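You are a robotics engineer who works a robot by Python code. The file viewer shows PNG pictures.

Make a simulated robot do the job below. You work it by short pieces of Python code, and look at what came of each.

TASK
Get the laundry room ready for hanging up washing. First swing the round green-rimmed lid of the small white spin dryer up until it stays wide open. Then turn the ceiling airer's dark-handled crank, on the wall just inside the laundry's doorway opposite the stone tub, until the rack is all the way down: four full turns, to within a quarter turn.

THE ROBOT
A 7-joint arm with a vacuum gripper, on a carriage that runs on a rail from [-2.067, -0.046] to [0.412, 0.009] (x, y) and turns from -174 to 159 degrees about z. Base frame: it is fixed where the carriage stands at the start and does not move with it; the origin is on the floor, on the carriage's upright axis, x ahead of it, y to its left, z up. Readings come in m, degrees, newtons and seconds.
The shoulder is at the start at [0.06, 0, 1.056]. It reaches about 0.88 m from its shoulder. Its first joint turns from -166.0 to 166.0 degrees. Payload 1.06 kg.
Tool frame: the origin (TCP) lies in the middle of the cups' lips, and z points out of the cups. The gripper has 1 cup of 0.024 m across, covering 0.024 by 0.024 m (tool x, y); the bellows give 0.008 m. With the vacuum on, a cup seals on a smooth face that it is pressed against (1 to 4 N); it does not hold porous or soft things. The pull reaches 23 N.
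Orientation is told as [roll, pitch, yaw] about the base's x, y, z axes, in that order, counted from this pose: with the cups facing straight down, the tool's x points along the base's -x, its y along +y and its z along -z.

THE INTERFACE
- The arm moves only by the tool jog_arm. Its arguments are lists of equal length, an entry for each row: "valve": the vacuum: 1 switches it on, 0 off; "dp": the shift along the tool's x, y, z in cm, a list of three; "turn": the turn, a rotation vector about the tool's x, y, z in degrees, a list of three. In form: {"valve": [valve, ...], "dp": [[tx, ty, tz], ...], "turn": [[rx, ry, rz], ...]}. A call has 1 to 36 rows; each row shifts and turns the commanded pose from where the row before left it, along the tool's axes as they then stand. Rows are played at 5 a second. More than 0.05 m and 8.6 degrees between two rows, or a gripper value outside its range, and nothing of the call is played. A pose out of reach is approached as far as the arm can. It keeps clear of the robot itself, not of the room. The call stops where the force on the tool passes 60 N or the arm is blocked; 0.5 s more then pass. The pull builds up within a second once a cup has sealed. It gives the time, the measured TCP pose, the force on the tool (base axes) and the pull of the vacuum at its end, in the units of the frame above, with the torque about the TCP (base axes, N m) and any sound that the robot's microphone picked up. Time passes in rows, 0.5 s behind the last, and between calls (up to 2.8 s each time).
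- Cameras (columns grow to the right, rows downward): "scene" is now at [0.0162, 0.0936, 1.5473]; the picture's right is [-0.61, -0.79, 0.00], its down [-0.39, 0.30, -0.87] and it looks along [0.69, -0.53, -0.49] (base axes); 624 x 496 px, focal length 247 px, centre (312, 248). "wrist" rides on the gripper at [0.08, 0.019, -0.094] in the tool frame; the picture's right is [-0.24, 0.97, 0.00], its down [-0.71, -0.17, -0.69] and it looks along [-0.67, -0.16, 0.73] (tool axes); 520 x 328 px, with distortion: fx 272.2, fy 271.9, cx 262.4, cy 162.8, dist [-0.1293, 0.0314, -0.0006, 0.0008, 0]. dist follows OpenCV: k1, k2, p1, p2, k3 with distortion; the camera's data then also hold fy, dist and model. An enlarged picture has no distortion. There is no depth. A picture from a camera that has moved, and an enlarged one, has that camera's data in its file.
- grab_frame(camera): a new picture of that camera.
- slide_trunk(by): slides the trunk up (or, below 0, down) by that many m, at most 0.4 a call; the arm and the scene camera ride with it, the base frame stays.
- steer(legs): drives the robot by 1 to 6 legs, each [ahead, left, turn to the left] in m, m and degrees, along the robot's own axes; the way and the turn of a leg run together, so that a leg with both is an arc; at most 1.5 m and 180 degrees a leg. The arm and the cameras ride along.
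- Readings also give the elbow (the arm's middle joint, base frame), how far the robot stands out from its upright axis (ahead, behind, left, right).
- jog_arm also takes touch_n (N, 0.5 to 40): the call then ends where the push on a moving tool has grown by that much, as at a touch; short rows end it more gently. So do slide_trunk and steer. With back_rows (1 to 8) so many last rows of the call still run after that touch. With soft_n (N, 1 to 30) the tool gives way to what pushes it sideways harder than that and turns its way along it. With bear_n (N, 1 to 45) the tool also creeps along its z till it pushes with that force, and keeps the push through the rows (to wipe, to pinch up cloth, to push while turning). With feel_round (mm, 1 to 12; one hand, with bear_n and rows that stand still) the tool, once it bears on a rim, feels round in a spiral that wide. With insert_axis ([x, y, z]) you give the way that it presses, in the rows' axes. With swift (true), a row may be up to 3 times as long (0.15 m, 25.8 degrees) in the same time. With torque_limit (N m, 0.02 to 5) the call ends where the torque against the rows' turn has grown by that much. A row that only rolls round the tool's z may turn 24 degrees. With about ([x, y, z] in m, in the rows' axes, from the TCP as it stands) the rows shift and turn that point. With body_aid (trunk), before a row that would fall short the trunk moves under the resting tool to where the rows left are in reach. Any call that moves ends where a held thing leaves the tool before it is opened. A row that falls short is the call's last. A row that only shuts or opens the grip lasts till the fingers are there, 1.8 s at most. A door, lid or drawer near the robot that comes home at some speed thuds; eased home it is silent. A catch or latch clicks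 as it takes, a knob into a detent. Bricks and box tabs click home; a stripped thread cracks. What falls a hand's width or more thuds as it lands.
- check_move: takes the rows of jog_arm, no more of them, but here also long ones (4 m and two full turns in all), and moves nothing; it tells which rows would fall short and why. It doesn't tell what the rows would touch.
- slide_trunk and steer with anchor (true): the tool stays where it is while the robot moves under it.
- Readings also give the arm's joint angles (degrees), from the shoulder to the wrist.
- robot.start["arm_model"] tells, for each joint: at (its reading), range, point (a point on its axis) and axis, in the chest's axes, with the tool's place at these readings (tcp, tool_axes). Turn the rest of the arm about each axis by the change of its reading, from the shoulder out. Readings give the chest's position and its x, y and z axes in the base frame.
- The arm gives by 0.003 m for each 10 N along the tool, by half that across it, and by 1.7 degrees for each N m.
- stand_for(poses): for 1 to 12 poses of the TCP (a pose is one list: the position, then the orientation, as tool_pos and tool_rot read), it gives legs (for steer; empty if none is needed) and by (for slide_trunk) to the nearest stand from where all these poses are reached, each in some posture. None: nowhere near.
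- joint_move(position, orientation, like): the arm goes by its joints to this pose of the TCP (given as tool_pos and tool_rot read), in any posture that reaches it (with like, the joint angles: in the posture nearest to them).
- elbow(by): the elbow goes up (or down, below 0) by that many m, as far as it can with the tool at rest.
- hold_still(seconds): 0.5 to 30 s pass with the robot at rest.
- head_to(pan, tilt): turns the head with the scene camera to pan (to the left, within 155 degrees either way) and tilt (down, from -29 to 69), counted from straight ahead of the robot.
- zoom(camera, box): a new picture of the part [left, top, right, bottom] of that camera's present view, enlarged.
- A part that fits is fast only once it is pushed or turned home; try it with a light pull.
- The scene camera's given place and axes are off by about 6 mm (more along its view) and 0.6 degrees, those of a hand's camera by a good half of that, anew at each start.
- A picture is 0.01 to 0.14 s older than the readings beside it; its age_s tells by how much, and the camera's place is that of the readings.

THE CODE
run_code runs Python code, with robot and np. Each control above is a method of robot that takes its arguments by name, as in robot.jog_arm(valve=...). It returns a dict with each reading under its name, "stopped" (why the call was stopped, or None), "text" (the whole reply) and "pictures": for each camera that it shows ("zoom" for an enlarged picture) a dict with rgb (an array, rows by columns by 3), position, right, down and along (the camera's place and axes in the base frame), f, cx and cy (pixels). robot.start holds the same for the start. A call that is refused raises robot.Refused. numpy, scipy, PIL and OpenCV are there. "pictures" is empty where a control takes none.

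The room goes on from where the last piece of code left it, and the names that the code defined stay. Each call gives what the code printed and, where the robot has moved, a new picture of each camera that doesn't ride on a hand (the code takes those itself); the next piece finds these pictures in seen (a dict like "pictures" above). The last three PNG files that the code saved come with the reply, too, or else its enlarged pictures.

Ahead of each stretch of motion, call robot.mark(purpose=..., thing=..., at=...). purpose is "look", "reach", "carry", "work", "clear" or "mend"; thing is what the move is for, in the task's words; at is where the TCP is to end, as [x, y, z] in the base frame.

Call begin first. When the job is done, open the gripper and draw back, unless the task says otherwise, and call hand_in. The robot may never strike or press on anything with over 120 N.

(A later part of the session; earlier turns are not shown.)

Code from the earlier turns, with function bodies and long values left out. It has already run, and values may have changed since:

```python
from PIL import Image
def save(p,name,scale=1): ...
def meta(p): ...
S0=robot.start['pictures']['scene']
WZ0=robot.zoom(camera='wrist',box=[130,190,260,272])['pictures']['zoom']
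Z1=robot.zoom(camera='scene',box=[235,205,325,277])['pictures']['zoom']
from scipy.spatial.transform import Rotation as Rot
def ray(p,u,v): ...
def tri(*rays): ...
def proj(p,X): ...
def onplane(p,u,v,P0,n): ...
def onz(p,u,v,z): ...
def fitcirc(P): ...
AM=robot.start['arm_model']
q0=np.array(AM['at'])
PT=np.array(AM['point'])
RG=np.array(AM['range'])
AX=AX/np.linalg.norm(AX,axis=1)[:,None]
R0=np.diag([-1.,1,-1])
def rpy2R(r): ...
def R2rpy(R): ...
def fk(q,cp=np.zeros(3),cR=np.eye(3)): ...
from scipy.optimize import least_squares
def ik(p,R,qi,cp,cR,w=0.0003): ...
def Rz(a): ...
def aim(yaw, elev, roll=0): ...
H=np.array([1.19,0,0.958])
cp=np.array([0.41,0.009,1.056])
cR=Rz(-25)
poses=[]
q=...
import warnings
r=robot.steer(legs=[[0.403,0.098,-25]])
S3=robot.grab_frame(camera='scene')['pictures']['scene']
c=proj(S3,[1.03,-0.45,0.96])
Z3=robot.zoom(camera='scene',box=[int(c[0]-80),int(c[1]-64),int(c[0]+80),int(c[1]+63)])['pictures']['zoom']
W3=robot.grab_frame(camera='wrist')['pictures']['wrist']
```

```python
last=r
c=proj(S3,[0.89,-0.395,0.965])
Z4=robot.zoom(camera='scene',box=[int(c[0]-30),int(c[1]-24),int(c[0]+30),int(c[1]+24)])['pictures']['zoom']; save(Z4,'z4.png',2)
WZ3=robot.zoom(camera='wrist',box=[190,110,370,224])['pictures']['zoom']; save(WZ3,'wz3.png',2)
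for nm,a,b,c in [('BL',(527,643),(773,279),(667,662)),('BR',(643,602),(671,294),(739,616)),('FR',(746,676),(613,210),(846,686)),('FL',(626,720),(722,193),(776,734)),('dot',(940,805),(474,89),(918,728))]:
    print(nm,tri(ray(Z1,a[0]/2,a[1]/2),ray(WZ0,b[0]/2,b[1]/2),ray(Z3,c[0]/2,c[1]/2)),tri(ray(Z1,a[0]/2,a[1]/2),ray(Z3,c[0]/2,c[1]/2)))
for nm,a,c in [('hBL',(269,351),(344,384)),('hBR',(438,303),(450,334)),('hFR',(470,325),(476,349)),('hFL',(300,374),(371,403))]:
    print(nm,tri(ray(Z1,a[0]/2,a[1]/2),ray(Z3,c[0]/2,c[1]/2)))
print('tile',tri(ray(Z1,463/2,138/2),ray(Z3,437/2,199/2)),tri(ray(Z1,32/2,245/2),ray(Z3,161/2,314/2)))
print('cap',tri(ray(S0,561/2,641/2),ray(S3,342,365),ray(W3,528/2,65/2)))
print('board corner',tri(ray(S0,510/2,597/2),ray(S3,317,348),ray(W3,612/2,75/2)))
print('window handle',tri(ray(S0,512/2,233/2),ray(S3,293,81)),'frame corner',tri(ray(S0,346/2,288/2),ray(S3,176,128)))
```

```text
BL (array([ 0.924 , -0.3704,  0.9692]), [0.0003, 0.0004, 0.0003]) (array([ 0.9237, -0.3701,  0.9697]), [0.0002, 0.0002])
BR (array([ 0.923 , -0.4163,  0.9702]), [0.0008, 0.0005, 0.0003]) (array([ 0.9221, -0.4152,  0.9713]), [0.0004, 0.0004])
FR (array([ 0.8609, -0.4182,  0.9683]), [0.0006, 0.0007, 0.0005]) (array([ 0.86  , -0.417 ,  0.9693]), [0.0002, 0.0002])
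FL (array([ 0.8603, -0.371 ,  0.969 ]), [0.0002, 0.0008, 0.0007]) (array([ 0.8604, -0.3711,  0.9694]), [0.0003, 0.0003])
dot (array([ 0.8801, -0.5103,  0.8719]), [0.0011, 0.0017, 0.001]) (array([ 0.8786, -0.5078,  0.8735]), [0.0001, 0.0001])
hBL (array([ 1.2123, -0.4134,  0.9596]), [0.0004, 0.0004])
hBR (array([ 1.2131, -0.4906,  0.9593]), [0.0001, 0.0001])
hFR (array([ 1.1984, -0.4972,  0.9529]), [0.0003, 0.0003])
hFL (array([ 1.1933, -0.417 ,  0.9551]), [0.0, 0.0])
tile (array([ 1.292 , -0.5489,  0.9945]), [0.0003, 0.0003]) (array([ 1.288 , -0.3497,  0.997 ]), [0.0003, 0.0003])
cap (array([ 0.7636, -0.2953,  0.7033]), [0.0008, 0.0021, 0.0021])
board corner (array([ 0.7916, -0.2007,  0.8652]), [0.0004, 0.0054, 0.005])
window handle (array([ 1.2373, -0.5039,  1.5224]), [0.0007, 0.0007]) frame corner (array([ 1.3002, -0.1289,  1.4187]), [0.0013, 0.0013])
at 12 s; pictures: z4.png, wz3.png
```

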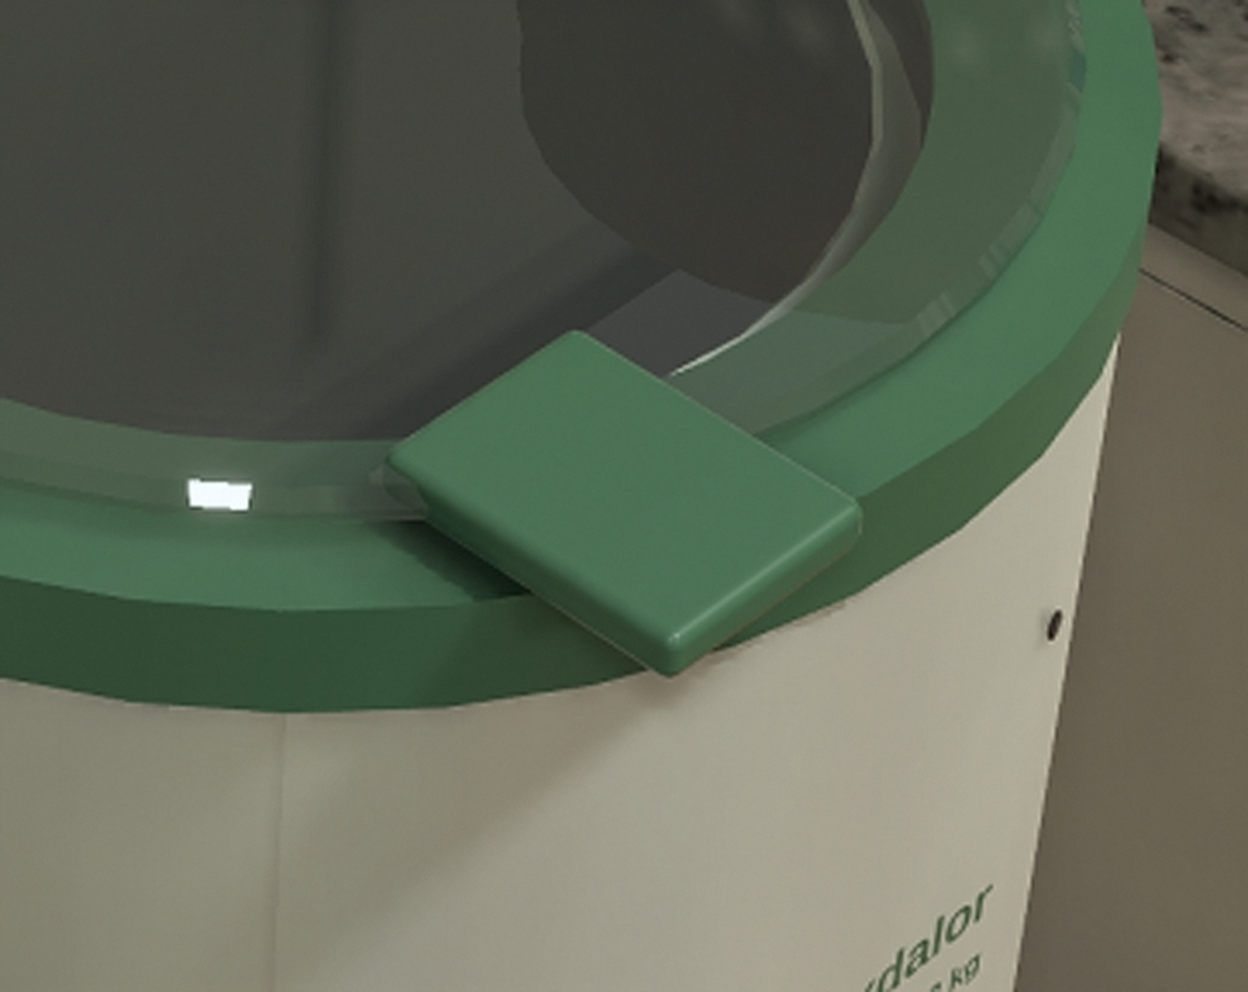

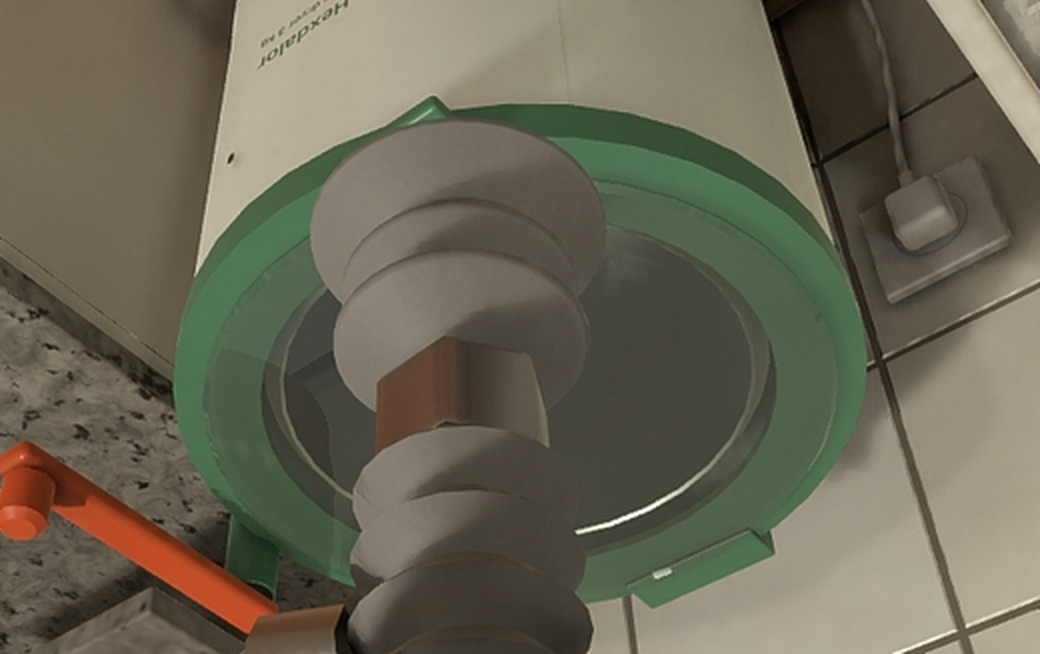

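```python
rim3=[(293,520),(305,460),(330,610),(400,665),(500,706),(620,722),(690,720),(850,674),(920,615),(958,520),(935,450),(880,402)]
rim1=[(126,525),(150,460),(200,405),(160,600),(300,683),(470,710),(850,636),(1022,490)]
def f(x):
    P=[onz(Z3,u/2,v/2,x[2]) for u,v in rim3]+[onz(Z1,u/2,v/2,x[2]) for u,v in rim1]
    return np.linalg.norm(np.array(P)[:,:2]-x[:2],axis=1)-x[3]
s=least_squares(f,[1.05,-0.46,0.955,0.168]);print(s.x,s.fun)
print([onz(Z4,u/2,v/2,s.x[2]) for u,v in [(290,611),(455,606),(525,594),(857,503)]])
print([onz(Z4,u/2,v/2,0.960) for u,v in [(670,678),(858,538)]])

def pose(r): return np.array(r['tool_pos']),rpy2R(r['tool_rot'])
def chest(r): return np.array(r['chest position']),np.array(r['chest axes']).T
def rows_from(p,R,path,valve=0):
    dp=[];tn=[]
    for p2,R2 in path:
        dp.append([float(x) for x in R.T@(p2-p)*100]); tn.append([float(x) for x in Rot.from_matrix(R.T@R2).as_rotvec(degrees=True)])
        p,R=p2,R2
    return dict(valve=[valve]*len(dp) if np.isscalar(valve) else list(valve),dp=dp,turn=tn)
def slerp(Ra,Rb,t): return Ra@Rot.from_rotvec(t*Rot.from_matrix(Ra.T@Rb).as_rotvec()).as_matrix()
def bez(P,t):
    P=[np.array(x,float) for x in P]
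    while len(P)>1: P=[(1-t)*a+t*b for a,b in zip(P[:-1],P[1:])]
    return P[0]
def ease(n,k=3):
    w=np.minimum(1,np.minimum(np.arange(1,n+1),np.arange(n,0,-1))/k); return np.cumsum(w)/w.sum()
def stats(rows): print('rows',len(rows['dp']),'max dp',np.linalg.norm(rows['dp'],axis=1).max().round(2),'max turn',np.linalg.norm(rows['turn'],axis=1).max().round(2))
def sim(r,path,every=3):
    cp,cR=chest(r);q=np.array(r['joint angles'])
    for i,(p,R) in enumerate(path):
        q,e1,e2=ik(p,R,q,cp,cR)
        if i%every==0 or i==len(path)-1: print(i,p.round(3),q.round(0),round(e1,4),round(e2,1),fk(q,cp,cR)[2][[3,5]].round(2).tolist())
    return q
p,R=pose(last)
Rl=aim(-22,15)
pre=np.array([0.876,-0.391,0.935])-0.05*Rl[:,2]
path=[(bez([p,[0.78,-0.30,1.30],[0.82,-0.36,1.10],pre],t),slerp(R,Rl,t)) for t in ease(20)]
rows=rows_from(p,R,path);stats(rows);sim(last,path,2)
print(robot.check_move(**rows)['text'])
```

```text
[ 1.0337 -0.4523  0.9615  0.166 ] [-0.0004  0.0003  0.0004  0.0001  0.0008  0.0003  0.0005  0.0001 -0.0019
  0.0002  0.0021 -0.0015 -0.0016 -0.0014  0.0018 -0.0022  0.0018  0.0028
 -0.0044  0.0022]
[array([ 0.9132, -0.3373,  0.9615]), array([ 0.8957, -0.3579,  0.9615]), array([ 0.8898, -0.3684,  0.9615]), array([ 0.8672, -0.4255,  0.9615])]
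[array([ 0.8615, -0.3723,  0.96  ]), array([ 0.8624, -0.4203,  0.96  ])]
rows 20 max dp 3.09 max turn 5.84
0 [ 0.649 -0.211  1.364] [ 12. -14.  -7.  80.  -1. 112. -19.] 0.0 0.0 [[0.43, 0.01, 1.39], [0.64, -0.21, 1.56]]
2 [ 0.684 -0.236  1.34 ] [ 12. -14.  -8.  85.   2.  98. -20.] 0.0 0.0 [[0.42, 0.01, 1.39], [0.65, -0.22, 1.53]]
4 [ 0.72  -0.263  1.305] [ 12. -16.  -9.  95.   6.  79. -22.] 0.0 0.0 [[0.42, 0.01, 1.39], [0.65, -0.23, 1.49]]
6 [ 0.75  -0.288  1.262] [ 11. -17. -12. 106.  12.  59. -27.] 0.0 0.0 [[0.41, 0.01, 1.38], [0.65, -0.24, 1.42]]
8 [ 0.774 -0.31   1.213] [  7. -16. -18. 117.  24.  38. -40.] 0.0 0.0 [[0.41, 0.0, 1.38], [0.64, -0.25, 1.35]]
10 [ 0.793 -0.329  1.159] [-11. -13. -36. 128.  61.  20. -80.] 0.0 0.0 [[0.41, -0.03, 1.39], [0.64, -0.26, 1.26]]
12 [ 0.808 -0.345  1.102] [  -8.   -0.  -39.  135.  121.   37. -139.] 0.0 0.0 [[0.48, -0.05, 1.39], [0.64, -0.27, 1.17]]
14 [ 0.819 -0.357  1.042] [  -3.   20.  -37.  137.  141.   67. -153.] 0.0 0.0 [[0.59, -0.09, 1.36], [0.64, -0.28, 1.07]]
16 [ 0.826 -0.367  0.982] [   4.   40.  -29.  133.  153.   93. -159.] 0.0 0.0 [[0.66, -0.15, 1.29], [0.64, -0.29, 0.97]]
18 [ 0.831 -0.372  0.932] [   9.   55.  -22.  125.  160.  108. -162.] 0.0 0.0 [[0.7, -0.19, 1.22], [0.65, -0.3, 0.89]]
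19 [ 0.831 -0.373  0.922] [  10.   58.  -21.  123.  161.  111. -162.] 0.0 0.0 [[0.7, -0.2, 1.2], [0.65, -0.3, 0.87]]
every row is in reach
at 12 s; pictures: scene
```

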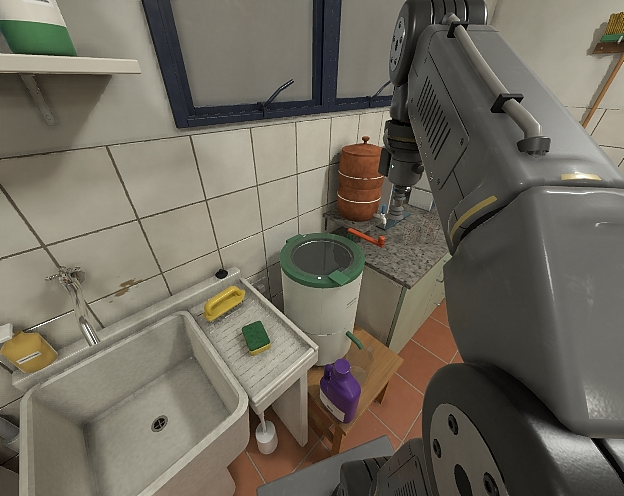

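```python
cp,cR=chest(last);qa=np.array(last['joint angles'])
DC=np.array([1.035,-0.453])
def clear_d(P):
    dr=np.linalg.norm(P[:2]-DC)-0.167; dz=P[2]-0.965
    d1=np.hypot(max(dr,0),max(dz,0))
    lo=np.array([0.86,-0.418,0.959]);hi=np.array([0.923,-0.371,0.97])
    return min(d1,np.linalg.norm(P-np.clip(P,lo,hi)))
hook=np.array([0.872,-0.385,0.940])
for yaw,el,back,dz in [(-28,0,0.08,0),(-28,-10,0.08,0.0),(-28,-15,0.08,0.01),(-28,-10,0.10,0.0)]:
    Rl=aim(yaw,el,-60); pre=hook-back*aim(yaw,0)[:,2]+[0,0,dz]
    qb,e1,e2=ik(pre,Rl,np.array([25,50,0,125,-10,-85,-50.]),cp,cR)
    P=[fk(qa+(qb-qa)*t,cp,cR)[0] for t in np.linspace(0,1,41)]
    print(yaw,el,back,pre,qb.round(0),round(e1,4),'clear',round(min(clear_d(x) for x in P),3),fk(qb,cp,cR)[2][[3,5]].round(2).tolist())
print(np.array(P[::4]))
```

```text
-28 0 0.08 [ 0.8014 -0.3474  0.94  ] [ 24.  40.  -6. 138. -26. -90. -56.] 0.0 clear 0.02 [[0.62, -0.2, 1.29], [0.63, -0.25, 0.94]]
-28 -10 0.08 [ 0.8014 -0.3474  0.94  ] [ 24.  33.  -6. 140. -28. -75. -54.] 0.0 clear 0.035 [[0.6, -0.18, 1.31], [0.63, -0.26, 0.97]]
-28 -15 0.08 [ 0.8014 -0.3474  0.95  ] [ 25.  28.  -6. 141. -29. -66. -52.] 0.0 clear 0.045 [[0.58, -0.16, 1.33], [0.63, -0.26, 1.0]]
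-28 -10 0.1 [ 0.7837 -0.3381  0.94  ] [ 25.  32.  -7. 143. -29. -78. -54.] 0.0 clear 0.049 [[0.59, -0.18, 1.32], [0.61, -0.25, 0.97]]
[[ 0.6423 -0.2047  1.3678]
 [ 0.6922 -0.2723  1.312 ]
 [ 0.7305 -0.3331  1.2544]
 [ 0.7595 -0.3837  1.1968]
 [ 0.781  -0.4209  1.1408]
 [ 0.7966 -0.4427  1.0876]
 [ 0.8068 -0.4482  1.0392]
 [ 0.8114 -0.4378  0.9977]
 [ 0.8096 -0.4135  0.9657]
 [ 0.8006 -0.3787  0.9459]
 [ 0.7837 -0.3381  0.94  ]]
at 12 s; pictures: none, as the robot has not moved
```

```python
Rl=aim(-30,-15,-60); pre=hook-0.08*aim(-28,0)[:,2]+[0,0,0.008]
qb,e1,e2=ik(pre,Rl,np.array([25,30,-3,140,-25,-66,-50.]),cp,cR)
P=[fk(qa+(qb-qa)*t,cp,cR)[0] for t in np.linspace(0,1,41)];print(qb,min(clear_d(x) for x in P))
L=lambda a:[float(x) for x in a]
robot.mark(purpose='reach',thing="spin dryer's lid",at=L(hook))
last=robot.joint_move(position=L(pre),orientation=L(R2rpy(Rl)),like=L(qb)); print(last['text'])
W5=robot.grab_frame(camera='wrist')['pictures']['wrist']; save(W5,'w5.png',2)
c=proj(W5,[0.875,-0.395,0.96]);print(c)
WZ5=robot.zoom(camera='wrist',box=[int(c[0]-95),int(c[1]-60),int(c[0]+95),int(c[1]+60)])['pictures']['zoom']; save(WZ5,'wz5.png',2)
for X in ([0.860,-0.371,0.960],[0.860,-0.418,0.960],[0.860,-0.371,0.969],[0.860,-0.418,0.969]): print(X,proj(WZ5,X)*2)
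```

```text
[ 24.7673  27.6704  -4.2944 141.0153 -25.5833 -65.4423 -53.0722] 0.04280470844037429
Traceback (most recent call last):
  File "code15", line 7, in <module>
    last=robot.joint_move(position=L(pre),orientation=L(R2rpy(Rl)),like=L(qb)); print(last['text'])
Refused: it found no way there; nothing moved
at 12 s; pictures: scene
```

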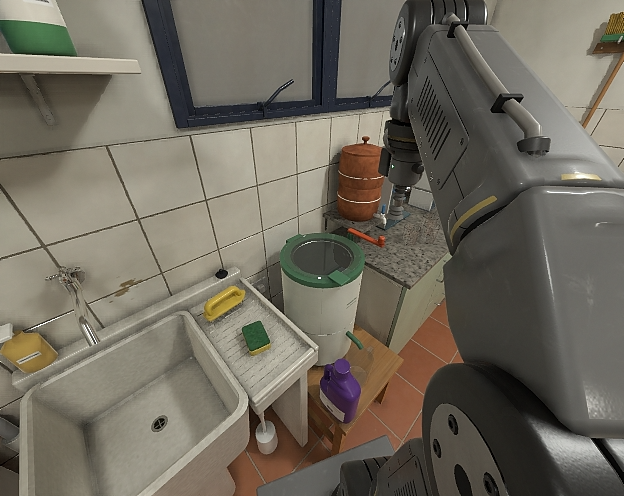

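```python
p,R=pose(last)
d=(pre-p)/np.linalg.norm(pre-p);print(max(np.linalg.norm(np.cross(x-p,d)) for x in P), R2rpy(Rl))
for yaw,el,roll,back in [(-30,-15,-60,0.08),(-30,0,-60,0.05),(-35,0,-45,0.05),(-30,0,0,0.05)]:
    Rl=aim(yaw,el,roll); pre=hook-back*aim(yaw,0)[:,2]
    path=[(bez([p,[0.78,-0.32,1.30],[0.81,-0.35,1.10],pre],t),slerp(R,Rl,t)) for t in ease(20)]
    rows=rows_from(p,R,path);stats(rows)
    print(yaw,el,roll,back,robot.check_move(**rows))
```

```text
0.130125463806691 [-72.8079 -28.8791  51.5012]
rows 20 max dp 3.01 max turn 5.03
-30 -15 -60 0.08 {'stopped': None, 'text': 'every row is in reach', 'every row is in reach': '', 'pictures': {}}
rows 20 max dp 3.01 max turn 5.68
-30 0 -60 0.05 {'stopped': None, 'text': 'every row is in reach', 'every row is in reach': '', 'pictures': {}}
rows 20 max dp 3.01 max turn 5.28
-35 0 -45 0.05 {'stopped': None, 'text': 'every row is in reach', 'every row is in reach': '', 'pictures': {}}
rows 20 max dp 3.01 max turn 5.01
-30 0 0 0.05 {'stopped': None, 'text': 'every row is in reach', 'every row is in reach': '', 'pictures': {}}
at 12 s; pictures: scene
```

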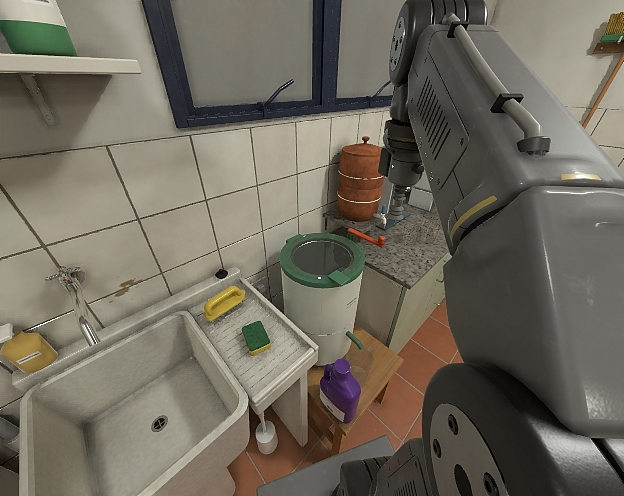

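```python
Rl=aim(-32,-12,-60); pre=hook-0.072*aim(-30,0)[:,2]+[0,0,0.006]
qb,e1,e2=ik(pre,Rl,np.array([25,30,-4,140,-22,-70,-50.]),cp,cR);print(qb)
path=[]
for t in ease(18):
    q=qa+(qb-qa)*t
    a,b,_=fk(q,cp,cR)
    b=Rot.from_matrix(b).as_matrix()
    path.append((a,b))
path[-1]=(pre,Rl)
print('clear',min(clear_d(x[0]) for x in path))
rows=rows_from(p,R,path);stats(rows)
ck=robot.check_move(**rows)['text'];print(ck)
if ck.startswith('every') and min(clear_d(x[0]) for x in path)>0.03:
    robot.mark(purpose='reach',thing="spin dryer's lid",at=L(hook))
    last=robot.jog_arm(**rows); print(last['text'])
    W5=robot.grab_frame(camera='wrist')['pictures']['wrist']; save(W5,'w5.png',2)
    c=proj(W5,[0.875,-0.395,0.96]);print(c)
    WZ5=robot.zoom(camera='wrist',box=[int(c[0]-95),int(c[1]-60),int(c[0]+95),int(c[1]+60)])['pictures']['zoom']; save(WZ5,'wz5.png',2)
    for X in ([0.860,-0.371,0.960],[0.860,-0.418,0.960],[0.860,-0.371,0.969],[0.860,-0.418,0.969]): print(X,proj(WZ5,X)*2)
```

```text
[ 22.8157  30.295   -4.059  140.262  -20.4988 -69.7309 -54.6488]
clear 0.028306680305619534
rows 18 max dp 5.82 max turn 6.11
every row is in reach
at 12 s; pictures: scene
```

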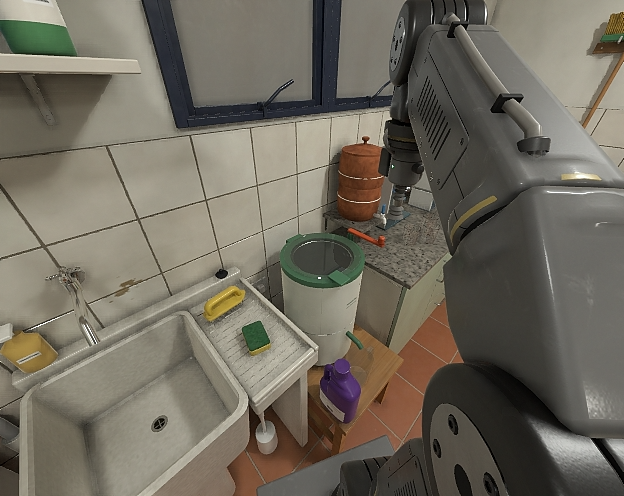

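```python
pre=hook-0.07*aim(-36,0)[:,2]+[0,0,0.004]
path=[(bez([p,[0.77,-0.31,1.29],[0.815,-0.345,1.10],pre],t),aim(-43+3*t,-90+80*t,-18-42*t)) for t in ease(17)]
print('clear',min(clear_d(x[0]) for x in path)); qq=sim(last,path,2)
rows=rows_from(p,R,path);stats(rows)
ck=robot.check_move(**rows)['text'];print(ck)
if ck.startswith('every') and min(clear_d(x[0]) for x in path)>0.04 and abs(qq[4])<40:
    robot.mark(purpose='reach',thing="spin dryer's lid",at=L(hook))
    last=robot.jog_arm(**rows); print(last['text'])
    W5=robot.grab_frame(camera='wrist')['pictures']['wrist']; save(W5,'w5.png',2)
    c=proj(W5,[0.875,-0.395,0.96]);print(c)
    WZ5=robot.zoom(camera='wrist',box=[int(c[0]-95),int(c[1]-60),int(c[0]+95),int(c[1]+60)])['pictures']['zoom']; save(WZ5,'wz5.png',2)
    for X in ([0.860,-0.371,0.960],[0.860,-0.418,0.960],[0.860,-0.371,0.969],[0.860,-0.418,0.969]): print(X,proj(WZ5,X)*2)
```

```text
clear 0.05250174369953542
0 [ 0.65  -0.212  1.362] [ 12. -13.  -7.  80.  -2. 112. -20.] 0.0 0.0 [[0.43, 0.0, 1.39], [0.65, -0.21, 1.56]]
2 [ 0.688 -0.244  1.331] [ 11. -13.  -7.  86.  -2.  97. -24.] 0.0 0.0 [[0.43, 0.0, 1.39], [0.66, -0.22, 1.53]]
4 [ 0.727 -0.275  1.284] [ 10. -14.  -8.  96.  -2.  76. -30.] 0.0 0.0 [[0.42, 0.0, 1.39], [0.67, -0.23, 1.47]]
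6 [ 0.758 -0.3    1.23 ] [  9. -14.  -9. 109.  -2.  54. -35.] 0.0 0.0 [[0.42, 0.01, 1.39], [0.68, -0.23, 1.4]]
8 [ 0.782 -0.318  1.17 ] [  8. -13. -10. 121.  -2.  29. -41.] 0.0 0.0 [[0.43, -0.0, 1.39], [0.68, -0.23, 1.32]]
10 [ 0.799 -0.332  1.106] [ -1.  -8. -19. 132.  -1.   2. -49.] 0.0 0.0 [[0.45, -0.02, 1.39], [0.68, -0.23, 1.22]]
12 [ 0.809 -0.34   1.041] [ -2.   4. -22. 140. -10. -28. -43.] 0.0 0.0 [[0.51, -0.05, 1.38], [0.67, -0.22, 1.13]]
14 [ 0.815 -0.344  0.976] [ -1.  23. -22. 142.  -7. -59. -47.] 0.0 0.0 [[0.61, -0.09, 1.35], [0.67, -0.22, 1.03]]
16 [ 0.815 -0.344  0.944] [ -0.  34. -20. 141.  -4. -74. -48.] 0.0 0.0 [[0.65, -0.12, 1.31], [0.67, -0.22, 0.98]]
rows 17 max dp 3.5 max turn 6.12
every row is in reach
time: 15.4
tool_pos: [0.8159, -0.3437, 0.9449]
tool_rot: [-78.6, -29.6, 44.3]
ft_force: [0.2, 0.0, 0.0]
wrist_torque: [-0.01, 0.0, -0.02]
pull: 0.2
joint angles: [-9.6, 35.9, -29.7, 141.1, -3.0, -73.9, -42.5]
elbow: [0.6728, -0.0965, 1.3038]
joints allow a turn about the tool's z of: [340.0, -220.0]
trunk travel left (down, up): [-0.463, 0.127]
robot x, y, heading: [0.4075, 0.0089, -24.9]
stands out: [0.521, 2.467, 0.219, 1.293]
chest position: [0.4098, 0.0084, 1.0559]
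chest axes: [[0.9073, -0.4204, 0.0001], [0.4204, 0.9073, -0.0001], [-0.0001, 0.0001, 1.0]]
head pan, tilt: [-18.0, 34.9]
[233.5689 102.6467]
[0.86, -0.371, 0.96] [594.9275 478.8167]
[0.86, -0.418, 0.96] [376.0819 199.2352]
[0.86, -0.371, 0.969] [545.6351 525.5099]
[0.86, -0.418, 0.969] [332.1111 248.9756]
at 15 s; pictures: scene, w5.png, wz5.png
```

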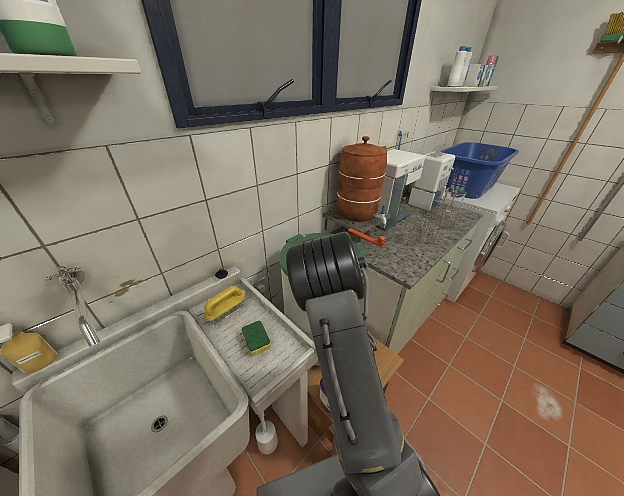

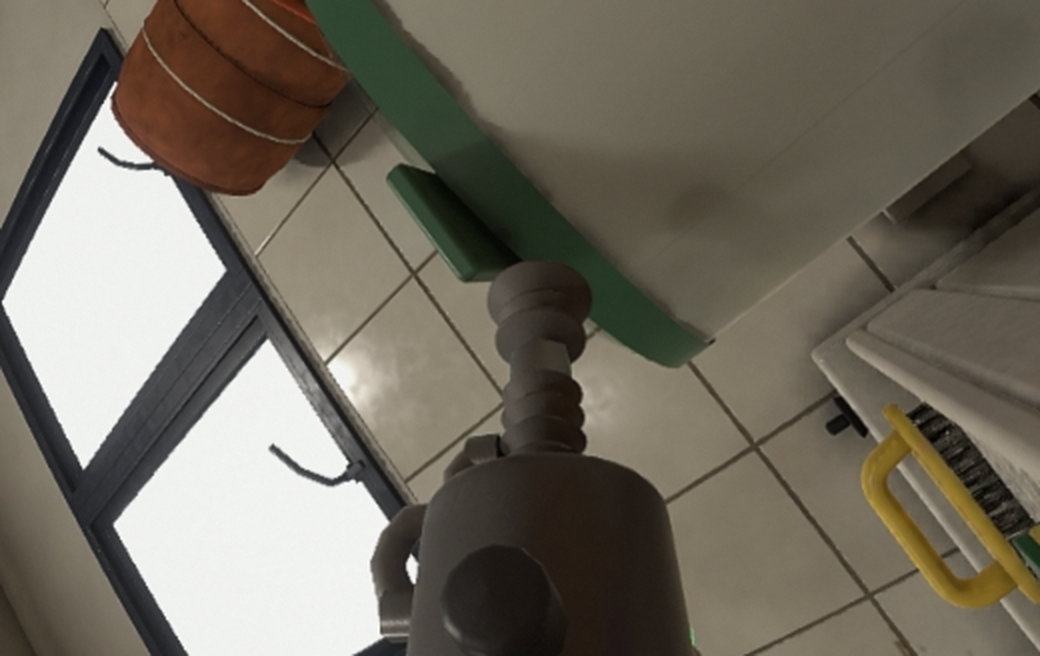

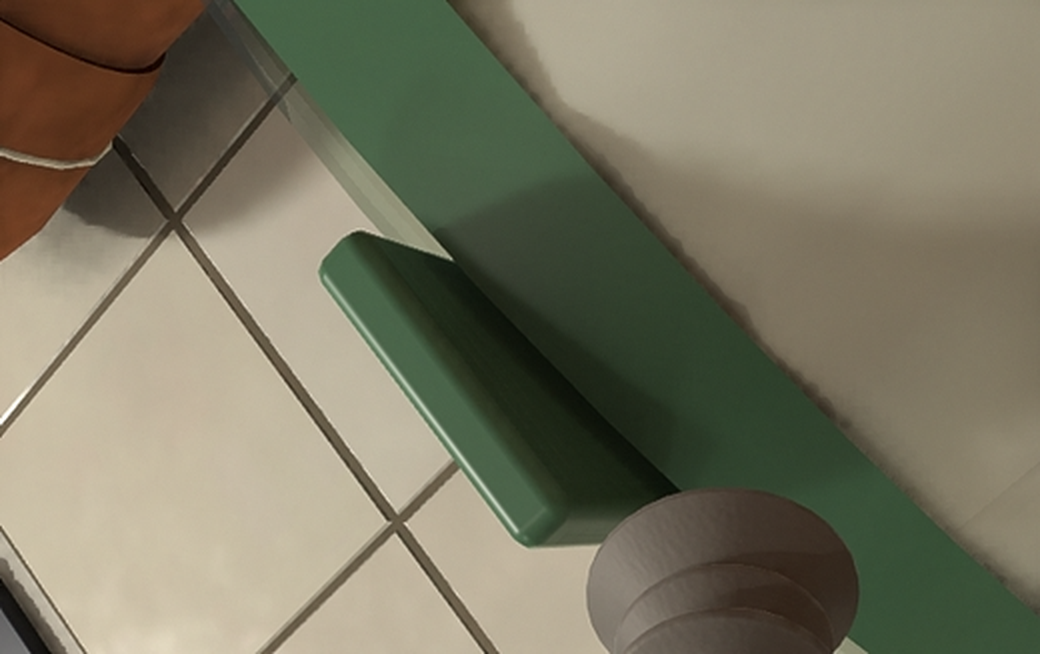

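```python
from PIL import ImageDraw
def overlay(p,sets,name,scale=2):
    im=Image.fromarray(np.asarray(p['rgb']).astype(np.uint8)); im=im.resize((im.width*scale,im.height*scale),Image.LANCZOS); d=ImageDraw.Draw(im)
    for pts,col in sets:
        for X in pts:
            u,v=proj(p,X)*scale; d.ellipse([u-1.5,v-1.5,u+1.5,v+1.5],fill=col)
    im.save(name)
p,R=pose(last)
ang=np.linspace(0,2*np.pi,48)
cup=[p+R@np.array([0.012*np.cos(a),0.012*np.sin(a),0]) for a in ang]
print('FL bottom',tri(ray(WZ5,568/2,510/2),ray(Z4,670/2,678/2)))
print('FR bottom',tri(ray(WZ5,357/2,229/2),ray(Z4,860/2,538/2)))
print('FL top',tri(ray(WZ5,523/2,543/2),ray(Z4,676/2,638/2)))
print('FR top',tri(ray(WZ5,318/2,272/2),ray(Z4,860/2,503/2)))
# rim top edge from both views
rw=[(235,0),(298,78),(380,172),(457,261),(570,385),(680,490),(860,650)]
r4=[(0,578),(130,600),(290,611),(455,606),(525,594),(857,503),(960,440),(1050,365)]
def f(x):
    C=np.array([[x[0]+0.166*np.cos(a),x[1]+0.166*np.sin(a),x[2]] for a in np.radians(np.linspace(100,230,1500))])
    out=[]
    for pic,pts in ((WZ5,rw),(Z4,r4)):
        for u,v in pts:
            o,d=ray(pic,u/2,v/2); out.append(np.linalg.norm(np.cross(C-o,d),axis=1).min())
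    return np.array(out)
s=least_squares(f,[1.034,-0.452,0.961],diff_step=1e-4);print(s.x,s.fun)
RC=s.x
overlay(WZ5,[(cup,'red'),([[RC[0]+0.166*np.cos(a),RC[1]+0.166*np.sin(a),RC[2]] for a in np.radians(np.linspace(100,230,100))],'yellow')],'o.png')
```

```text
FL bottom (array([ 0.8586, -0.3694,  0.9644]), [0.0007, 0.0007])
FR bottom (array([ 0.8594, -0.4168,  0.9643]), [0.0001, 0.0001])
FL top (array([ 0.859 , -0.3705,  0.9721]), [0.0006, 0.0006])
FR top (array([ 0.8596, -0.4166,  0.9721]), [0.0005, 0.0005])
[ 1.0322 -0.4542  0.9605] [0.0001 0.0002 0.0004 0.0002 0.0004 0.0001 0.0004 0.0002 0.0001 0.0002
 0.0001 0.0006 0.0005 0.0001 0.0001]
at 15 s; pictures: o.png
```

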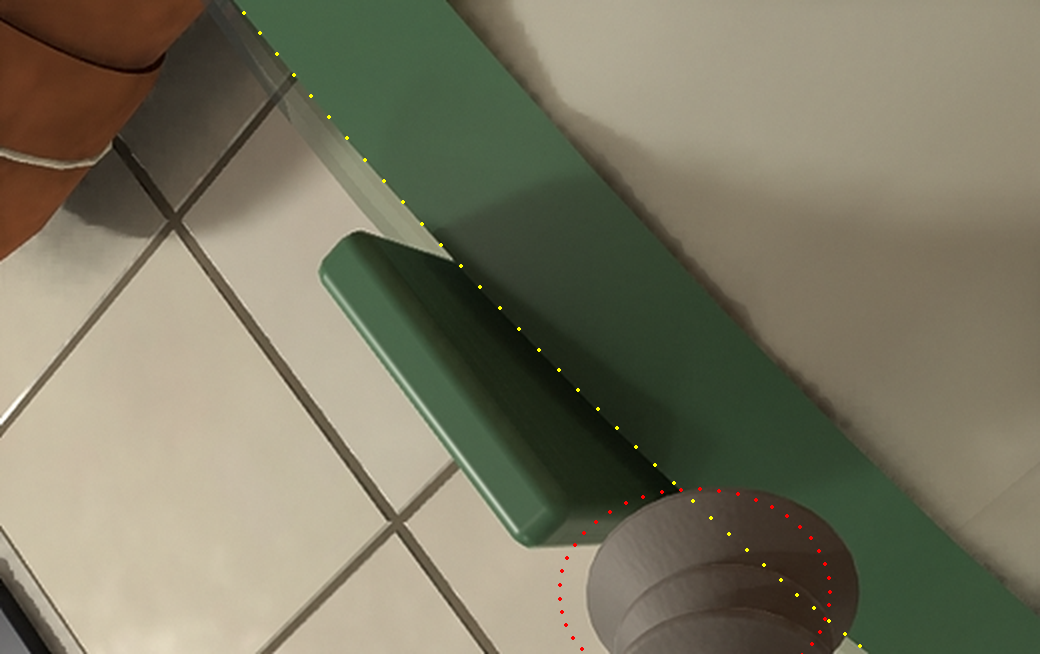

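```python
print('hBL',tri(ray(Z1,269/2,351/2),ray(Z3,344/2,384/2),ray(WZ3,775/2,556/2)),'hBR',tri(ray(Z1,438/2,303/2),ray(Z3,450/2,334/2),ray(WZ3,650/2,608/2)))
HX,HZ=1.187,0.966
def lidpose(th,rad,y,Rt,off=0.0):
    t=np.radians(th);n=np.array([np.sin(t),0,np.cos(t)]);e=np.array([-np.cos(t),0,np.sin(t)])
    c=np.array([HX,y,HZ])+rad*e+off*n
    u=n-(n@Rt[:,2])*Rt[:,2];u/=np.linalg.norm(u)
    return c-0.012*u,Rt
p,R=pose(last)
Rh=aim(-30,0,-60);hk=np.array([0.874,-0.383,0.948])
path=[(p+(hk-p)*t,slerp(R,Rh,t)) for t in (0.25,0.5,0.75,1)]+[lidpose(th,0.313,-0.383,Rh) for th in (0,2,4)]
def arc1(th):
    s=min(1,(th-4)/25)
    return lidpose(th,0.313-0.005*s,-0.383-0.003*s,aim(-30+5*s,8*s,-60))
path2=[arc1(4+46*t) for t in ease(12,2)]
print(robot.check_move(**rows_from(p,R,path+path2))['text'])
robot.mark(purpose='reach',thing="spin dryer's lid",at=L(hk))
last=robot.jog_arm(**rows_from(p,R,path),touch_n=10); print(last['text'])
if last['stopped'] is None and np.linalg.norm(last['ft_force'])<8:
    W6=robot.grab_frame(camera='wrist')['pictures']['wrist']; save(W6,'w6.png',2)
```

```text
hBL (array([ 1.2169, -0.416 ,  0.9573]), [0.001, 0.001, 0.0012]) hBR (array([ 1.2175, -0.4943,  0.9567]), [0.0015, 0.0007, 0.0017])
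every row is in reach
time: 19.8
tool_pos: [0.8754, -0.3828, 0.9739]
tool_rot: [-89.9, -30.1, 60.0]
ft_force: [-0.6, -0.6, -0.9]
wrist_torque: [-0.02, -0.04, 0.0]
pull: 0.0
joint angles: [-4.7, 41.6, -30.0, 127.2, -13.0, -79.5, -37.6]
elbow: [0.6892, -0.1212, 1.2828]
joints allow a turn about the tool's z of: [340.0, -210.0]
trunk travel left (down, up): [-0.463, 0.127]
robot x, y, heading: [0.4075, 0.009, -24.9]
stands out: [0.589, 2.467, 0.218, 1.293]
chest position: [0.4104, 0.0092, 1.055]
chest axes: [[0.9073, -0.4205, -0.0001], [0.4205, 0.9073, 0.0001], [0.0001, -0.0001, 1.0]]
head pan, tilt: [-18.0, 34.9]
at 20 s; pictures: scene, w6.png
```

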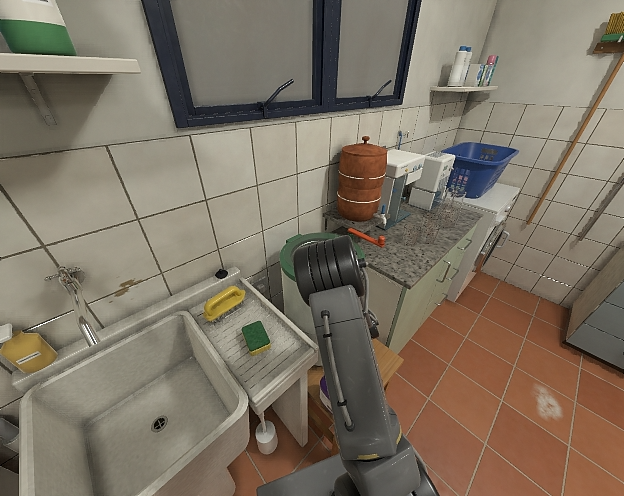

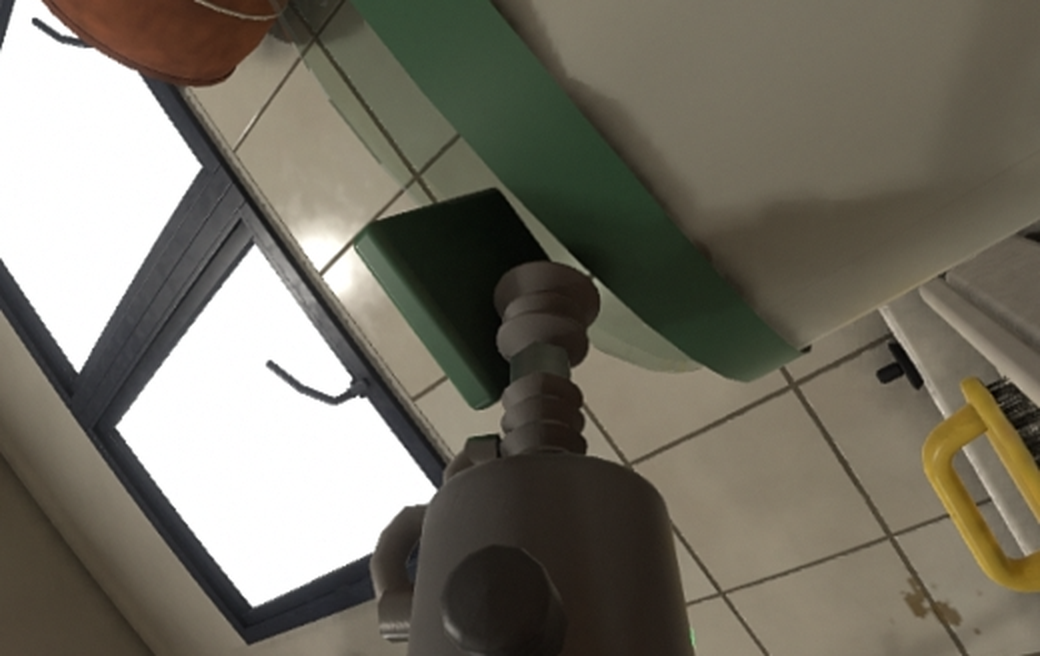

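```python
WZ6=robot.zoom(camera='wrist',box=[150,50,370,190])['pictures']['zoom']
im=(np.clip((WZ6['rgb']/255.)**0.5,0,1)*255).astype(np.uint8); save({'rgb':im},'wz6.png',2)
```

```text
at 20 s; pictures: wz6.png
```

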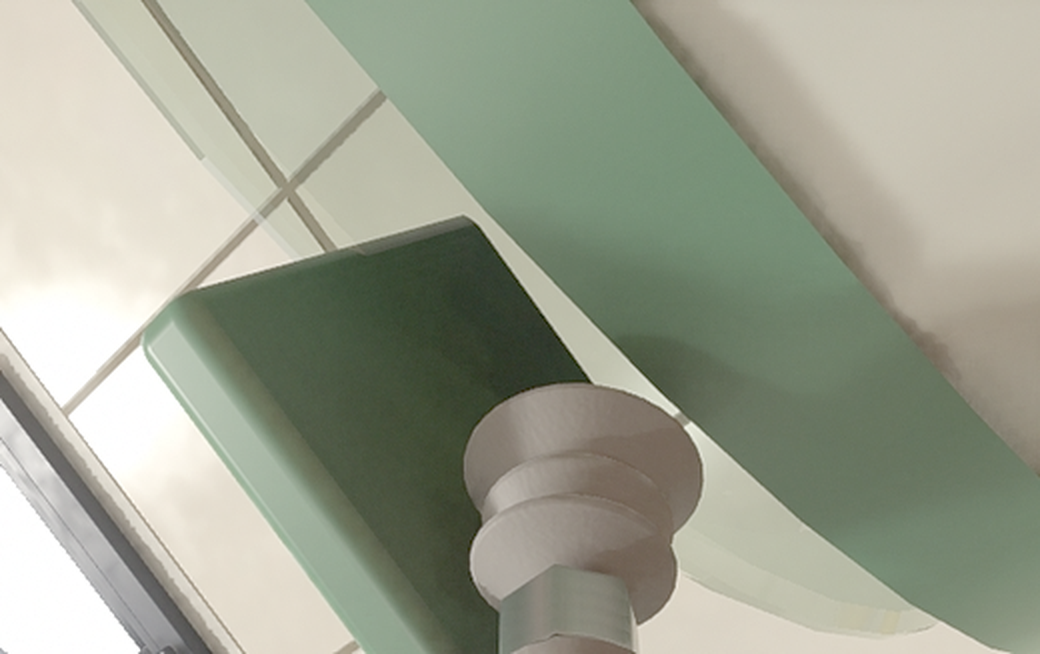

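```python
HX,HZ=1.200,0.962
from scipy.interpolate import PchipInterpolator as PI
TH=[4,25,55,80,105]
frad=PI(TH,[0.325,0.315,0.275,0.235,0.215]);fy=PI(TH,[-0.383,-0.387,-0.385,-0.372,-0.365]);fyaw=PI(TH,[-30,-27,-22,-18,-22]);fel=PI(TH,[0,5,12,8,3])
def arc(th): return lidpose(th,float(frad(th)),float(fy(th)),aim(float(fyaw(th)),float(fel(th)),-60),0.002)
p,R=pose(last)
path=[arc(4+76*t) for t in ease(22,3)]
sim(last,path+[arc(t) for t in (85,90,95,100,103)],4)
rows=rows_from(p,R,path);stats(rows);print(rows['dp'][:2])
ck=robot.check_move(**rows_from(p,R,path+[arc(t) for t in (85,90,95,100,103)]))['text'];print(ck)
if robot.check_move(**rows)['text'].startswith('every'):
    robot.mark(purpose='work',thing="spin dryer's lid",at=L(arc(98)[0]))
    last=robot.jog_arm(**rows); print(last['text'])
    W7=robot.grab_frame(camera='wrist')['pictures']['wrist']; save(W7,'w7.png',2)
    Z7=robot.zoom(camera='scene',box=[210,140,410,300])['pictures']['zoom']; save(Z7,'z7.png',2)
```

```text
0 [ 0.877 -0.384  0.982] [ -5.  41. -30. 127. -14. -79. -37.] 0.0 0.0 [[0.68, -0.12, 1.29], [0.7, -0.29, 0.98]]
4 [ 0.899 -0.389  1.057] [ -7.  31. -33. 124. -18. -72. -36.] 0.0 0.0 [[0.65, -0.1, 1.32], [0.72, -0.3, 1.04]]
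8 [ 0.949 -0.391  1.125] [ -9.  28. -32. 116. -19. -64. -34.] 0.0 0.0 [[0.64, -0.09, 1.33], [0.77, -0.31, 1.1]]
12 [ 1.017 -0.392  1.169] [-10.  32. -30. 102. -17. -58. -32.] 0.0 0.0 [[0.66, -0.09, 1.32], [0.84, -0.32, 1.13]]
16 [ 1.09  -0.39   1.189] [ -9.  39. -28.  86. -18. -49. -27.] 0.0 0.0 [[0.68, -0.1, 1.29], [0.91, -0.32, 1.15]]
20 [ 1.152 -0.384  1.192] [ -8.  46. -26.  70. -22. -39. -22.] 0.0 0.0 [[0.71, -0.11, 1.26], [0.97, -0.32, 1.16]]
24 [ 1.217 -0.377  1.187] [ -7.  57. -23.  49. -24. -24. -17.] 0.0 0.0 [[0.74, -0.12, 1.21], [1.03, -0.31, 1.17]]
26 [ 1.247 -0.374  1.179] [ -5.  64. -21.  33. -27. -13. -14.] 0.0 0.0 [[0.76, -0.13, 1.17], [1.06, -0.3, 1.17]]
rows 22 max dp 2.16 max turn 1.34
[[-0.3649433031545166, -0.7040136839915828, 0.15073809762754736], [-0.7316784651701239, -1.2146965614466094, 0.2578031075559621]]
every row is in reach
time: 24.8
tool_pos: [1.158, -0.3829, 1.1927]
tool_rot: [-99.4, -29.7, 76.5]
ft_force: [-1.0, 0.3, -0.1]
wrist_torque: [-0.02, -0.03, 0.0]
pull: 0.0
joint angles: [-7.7, 46.4, -24.0, 68.9, -21.5, -37.4, -23.0]
elbow: [0.7129, -0.11, 1.259]
joints allow a turn about the tool's z of: [360.0, -250.0]
trunk travel left (down, up): [-0.463, 0.127]
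robot x, y, heading: [0.4075, 0.0089, -24.9]
stands out: [0.846, 2.467, 0.219, 1.293]
chest position: [0.4103, 0.0093, 1.055]
chest axes: [[0.9073, -0.4204, 0.0], [0.4204, 0.9073, 0.0], [0.0, 0.0, 1.0]]
head pan, tilt: [-18.0, 34.9]
at 25 s; pictures: scene, w7.png, z7.png
```

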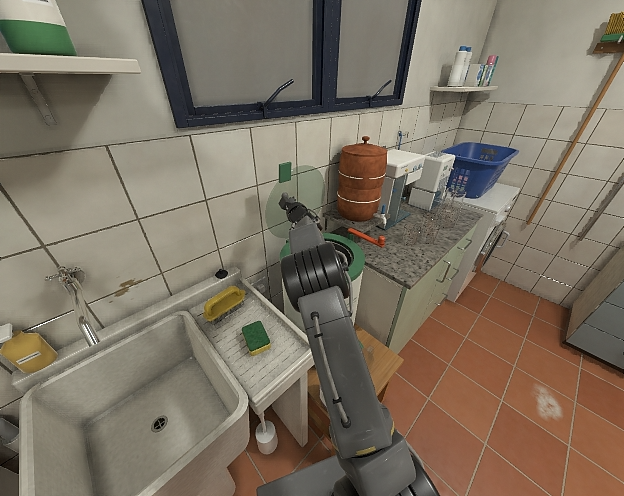

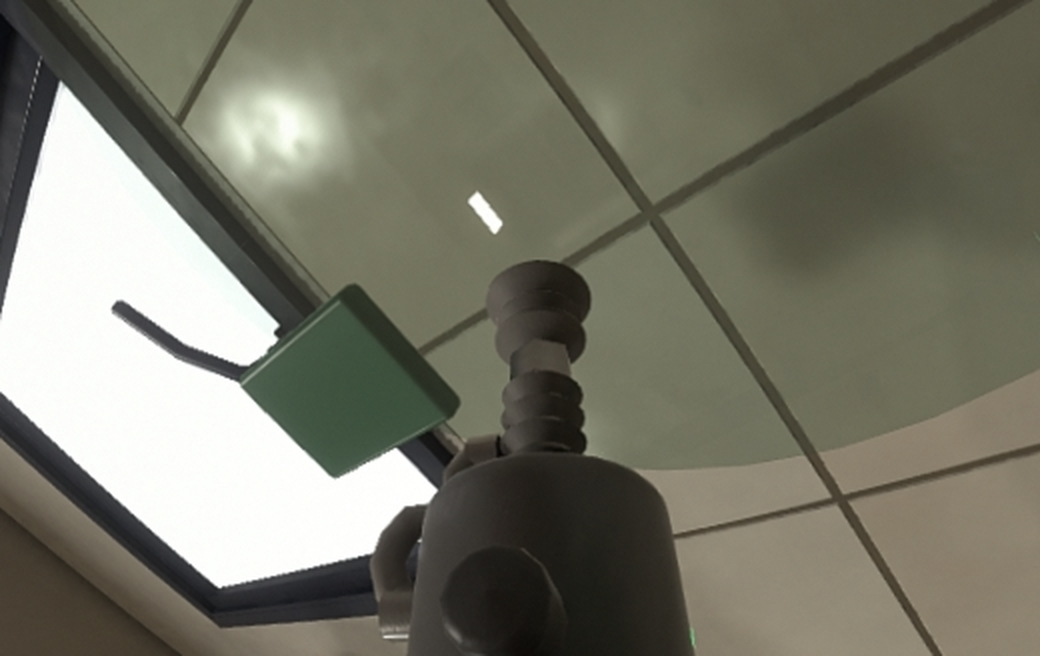

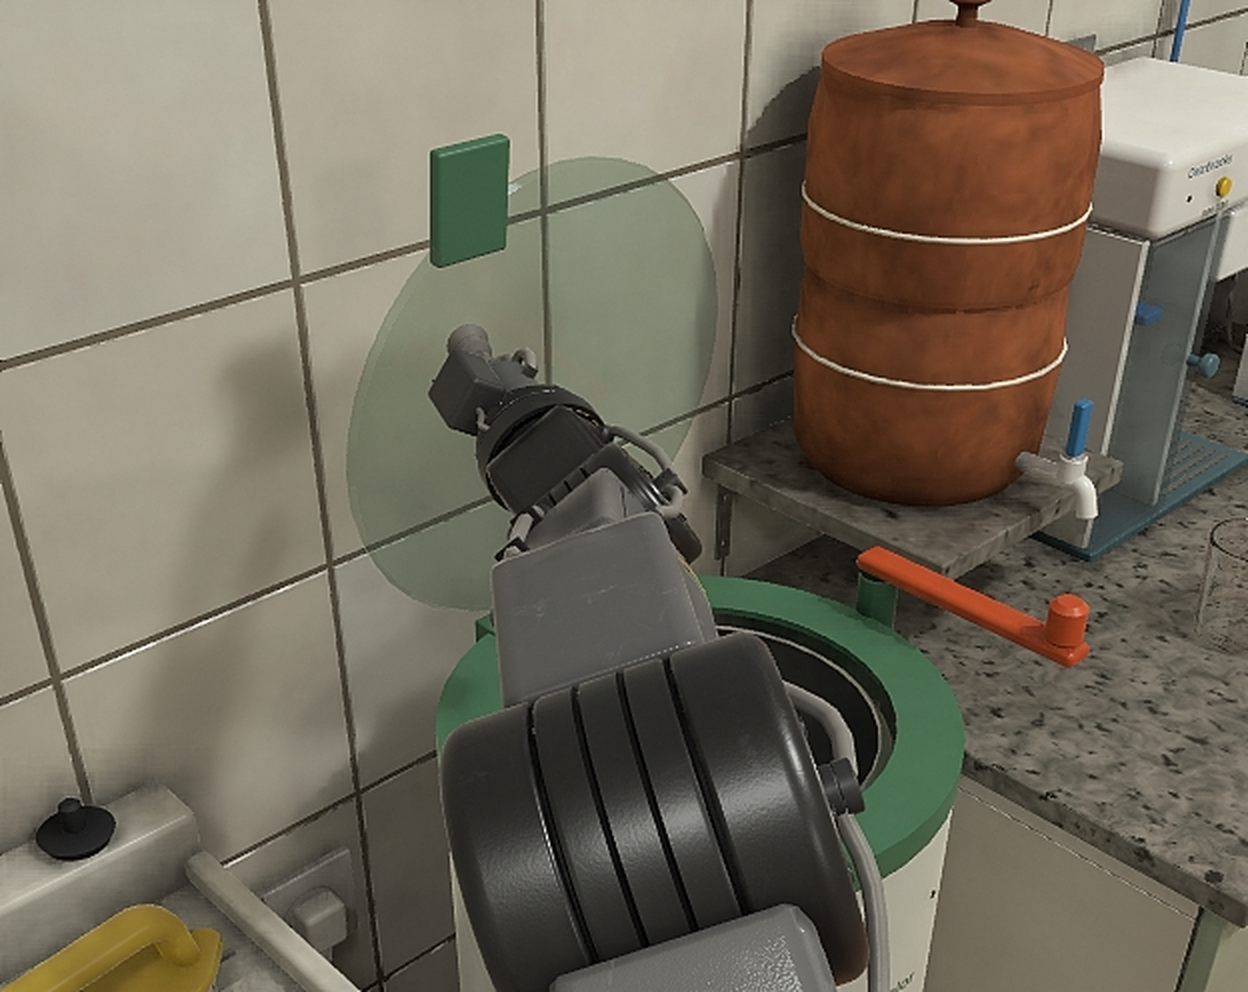

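```python
for nm,a,b in [('FL',(437,152),(337,477)),('FR',(509,137),(241,382)),('BL',(440,267),(455,413)),('BR',(507,247),(340,293))]:
    print(nm,tri(ray(Z7,a[0]/2,a[1]/2),ray(W7,b[0]/2,b[1]/2)))
p,R=pose(last)
path=[arc(t) for t in (83,86,89,92,95,98)]
last=robot.jog_arm(**rows_from(p,R,path),touch_n=3); print(last['text'])
W8=robot.grab_frame(camera='wrist')['pictures']['wrist']; save(W8,'w8.png',2)
Z8=robot.zoom(camera='scene',box=[210,140,410,300])['pictures']['zoom']; save(Z8,'z8.png',2)
```

```text
FL (array([ 1.1522, -0.3651,  1.3005]), [0.0017, 0.0017])
FR (array([ 1.1521, -0.4121,  1.2993]), [0.0024, 0.0024])
BL (array([ 1.1573, -0.3656,  1.2372]), [0.0014, 0.0014])
BR (array([ 1.157 , -0.412 ,  1.2375]), [0.0016, 0.0016])
time: 28.1
tool_pos: [1.2287, -0.3763, 1.1855]
tool_rot: [-94.9, -29.6, 72.7]
ft_force: [-2.2, -0.3, 0.5]
wrist_torque: [-0.04, -0.01, 0.07]
pull: 0.0
joint angles: [-6.0, 59.0, -21.2, 43.4, -25.7, -19.7, -17.0]
elbow: [0.743, -0.1264, 1.1967]
joints allow a turn about the tool's z of: [360.0, -250.0]
trunk travel left (down, up): [-0.463, 0.127]
robot x, y, heading: [0.4075, 0.0089, -24.9]
stands out: [0.904, 2.467, 0.219, 1.293]
chest position: [0.4101, 0.0093, 1.0551]
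chest axes: [[0.9073, -0.4205, 0.0001], [0.4205, 0.9073, 0.0001], [-0.0001, 0.0, 1.0]]
head pan, tilt: [-18.0, 34.9]
at 28 s; pictures: scene, w8.png, z8.png
```

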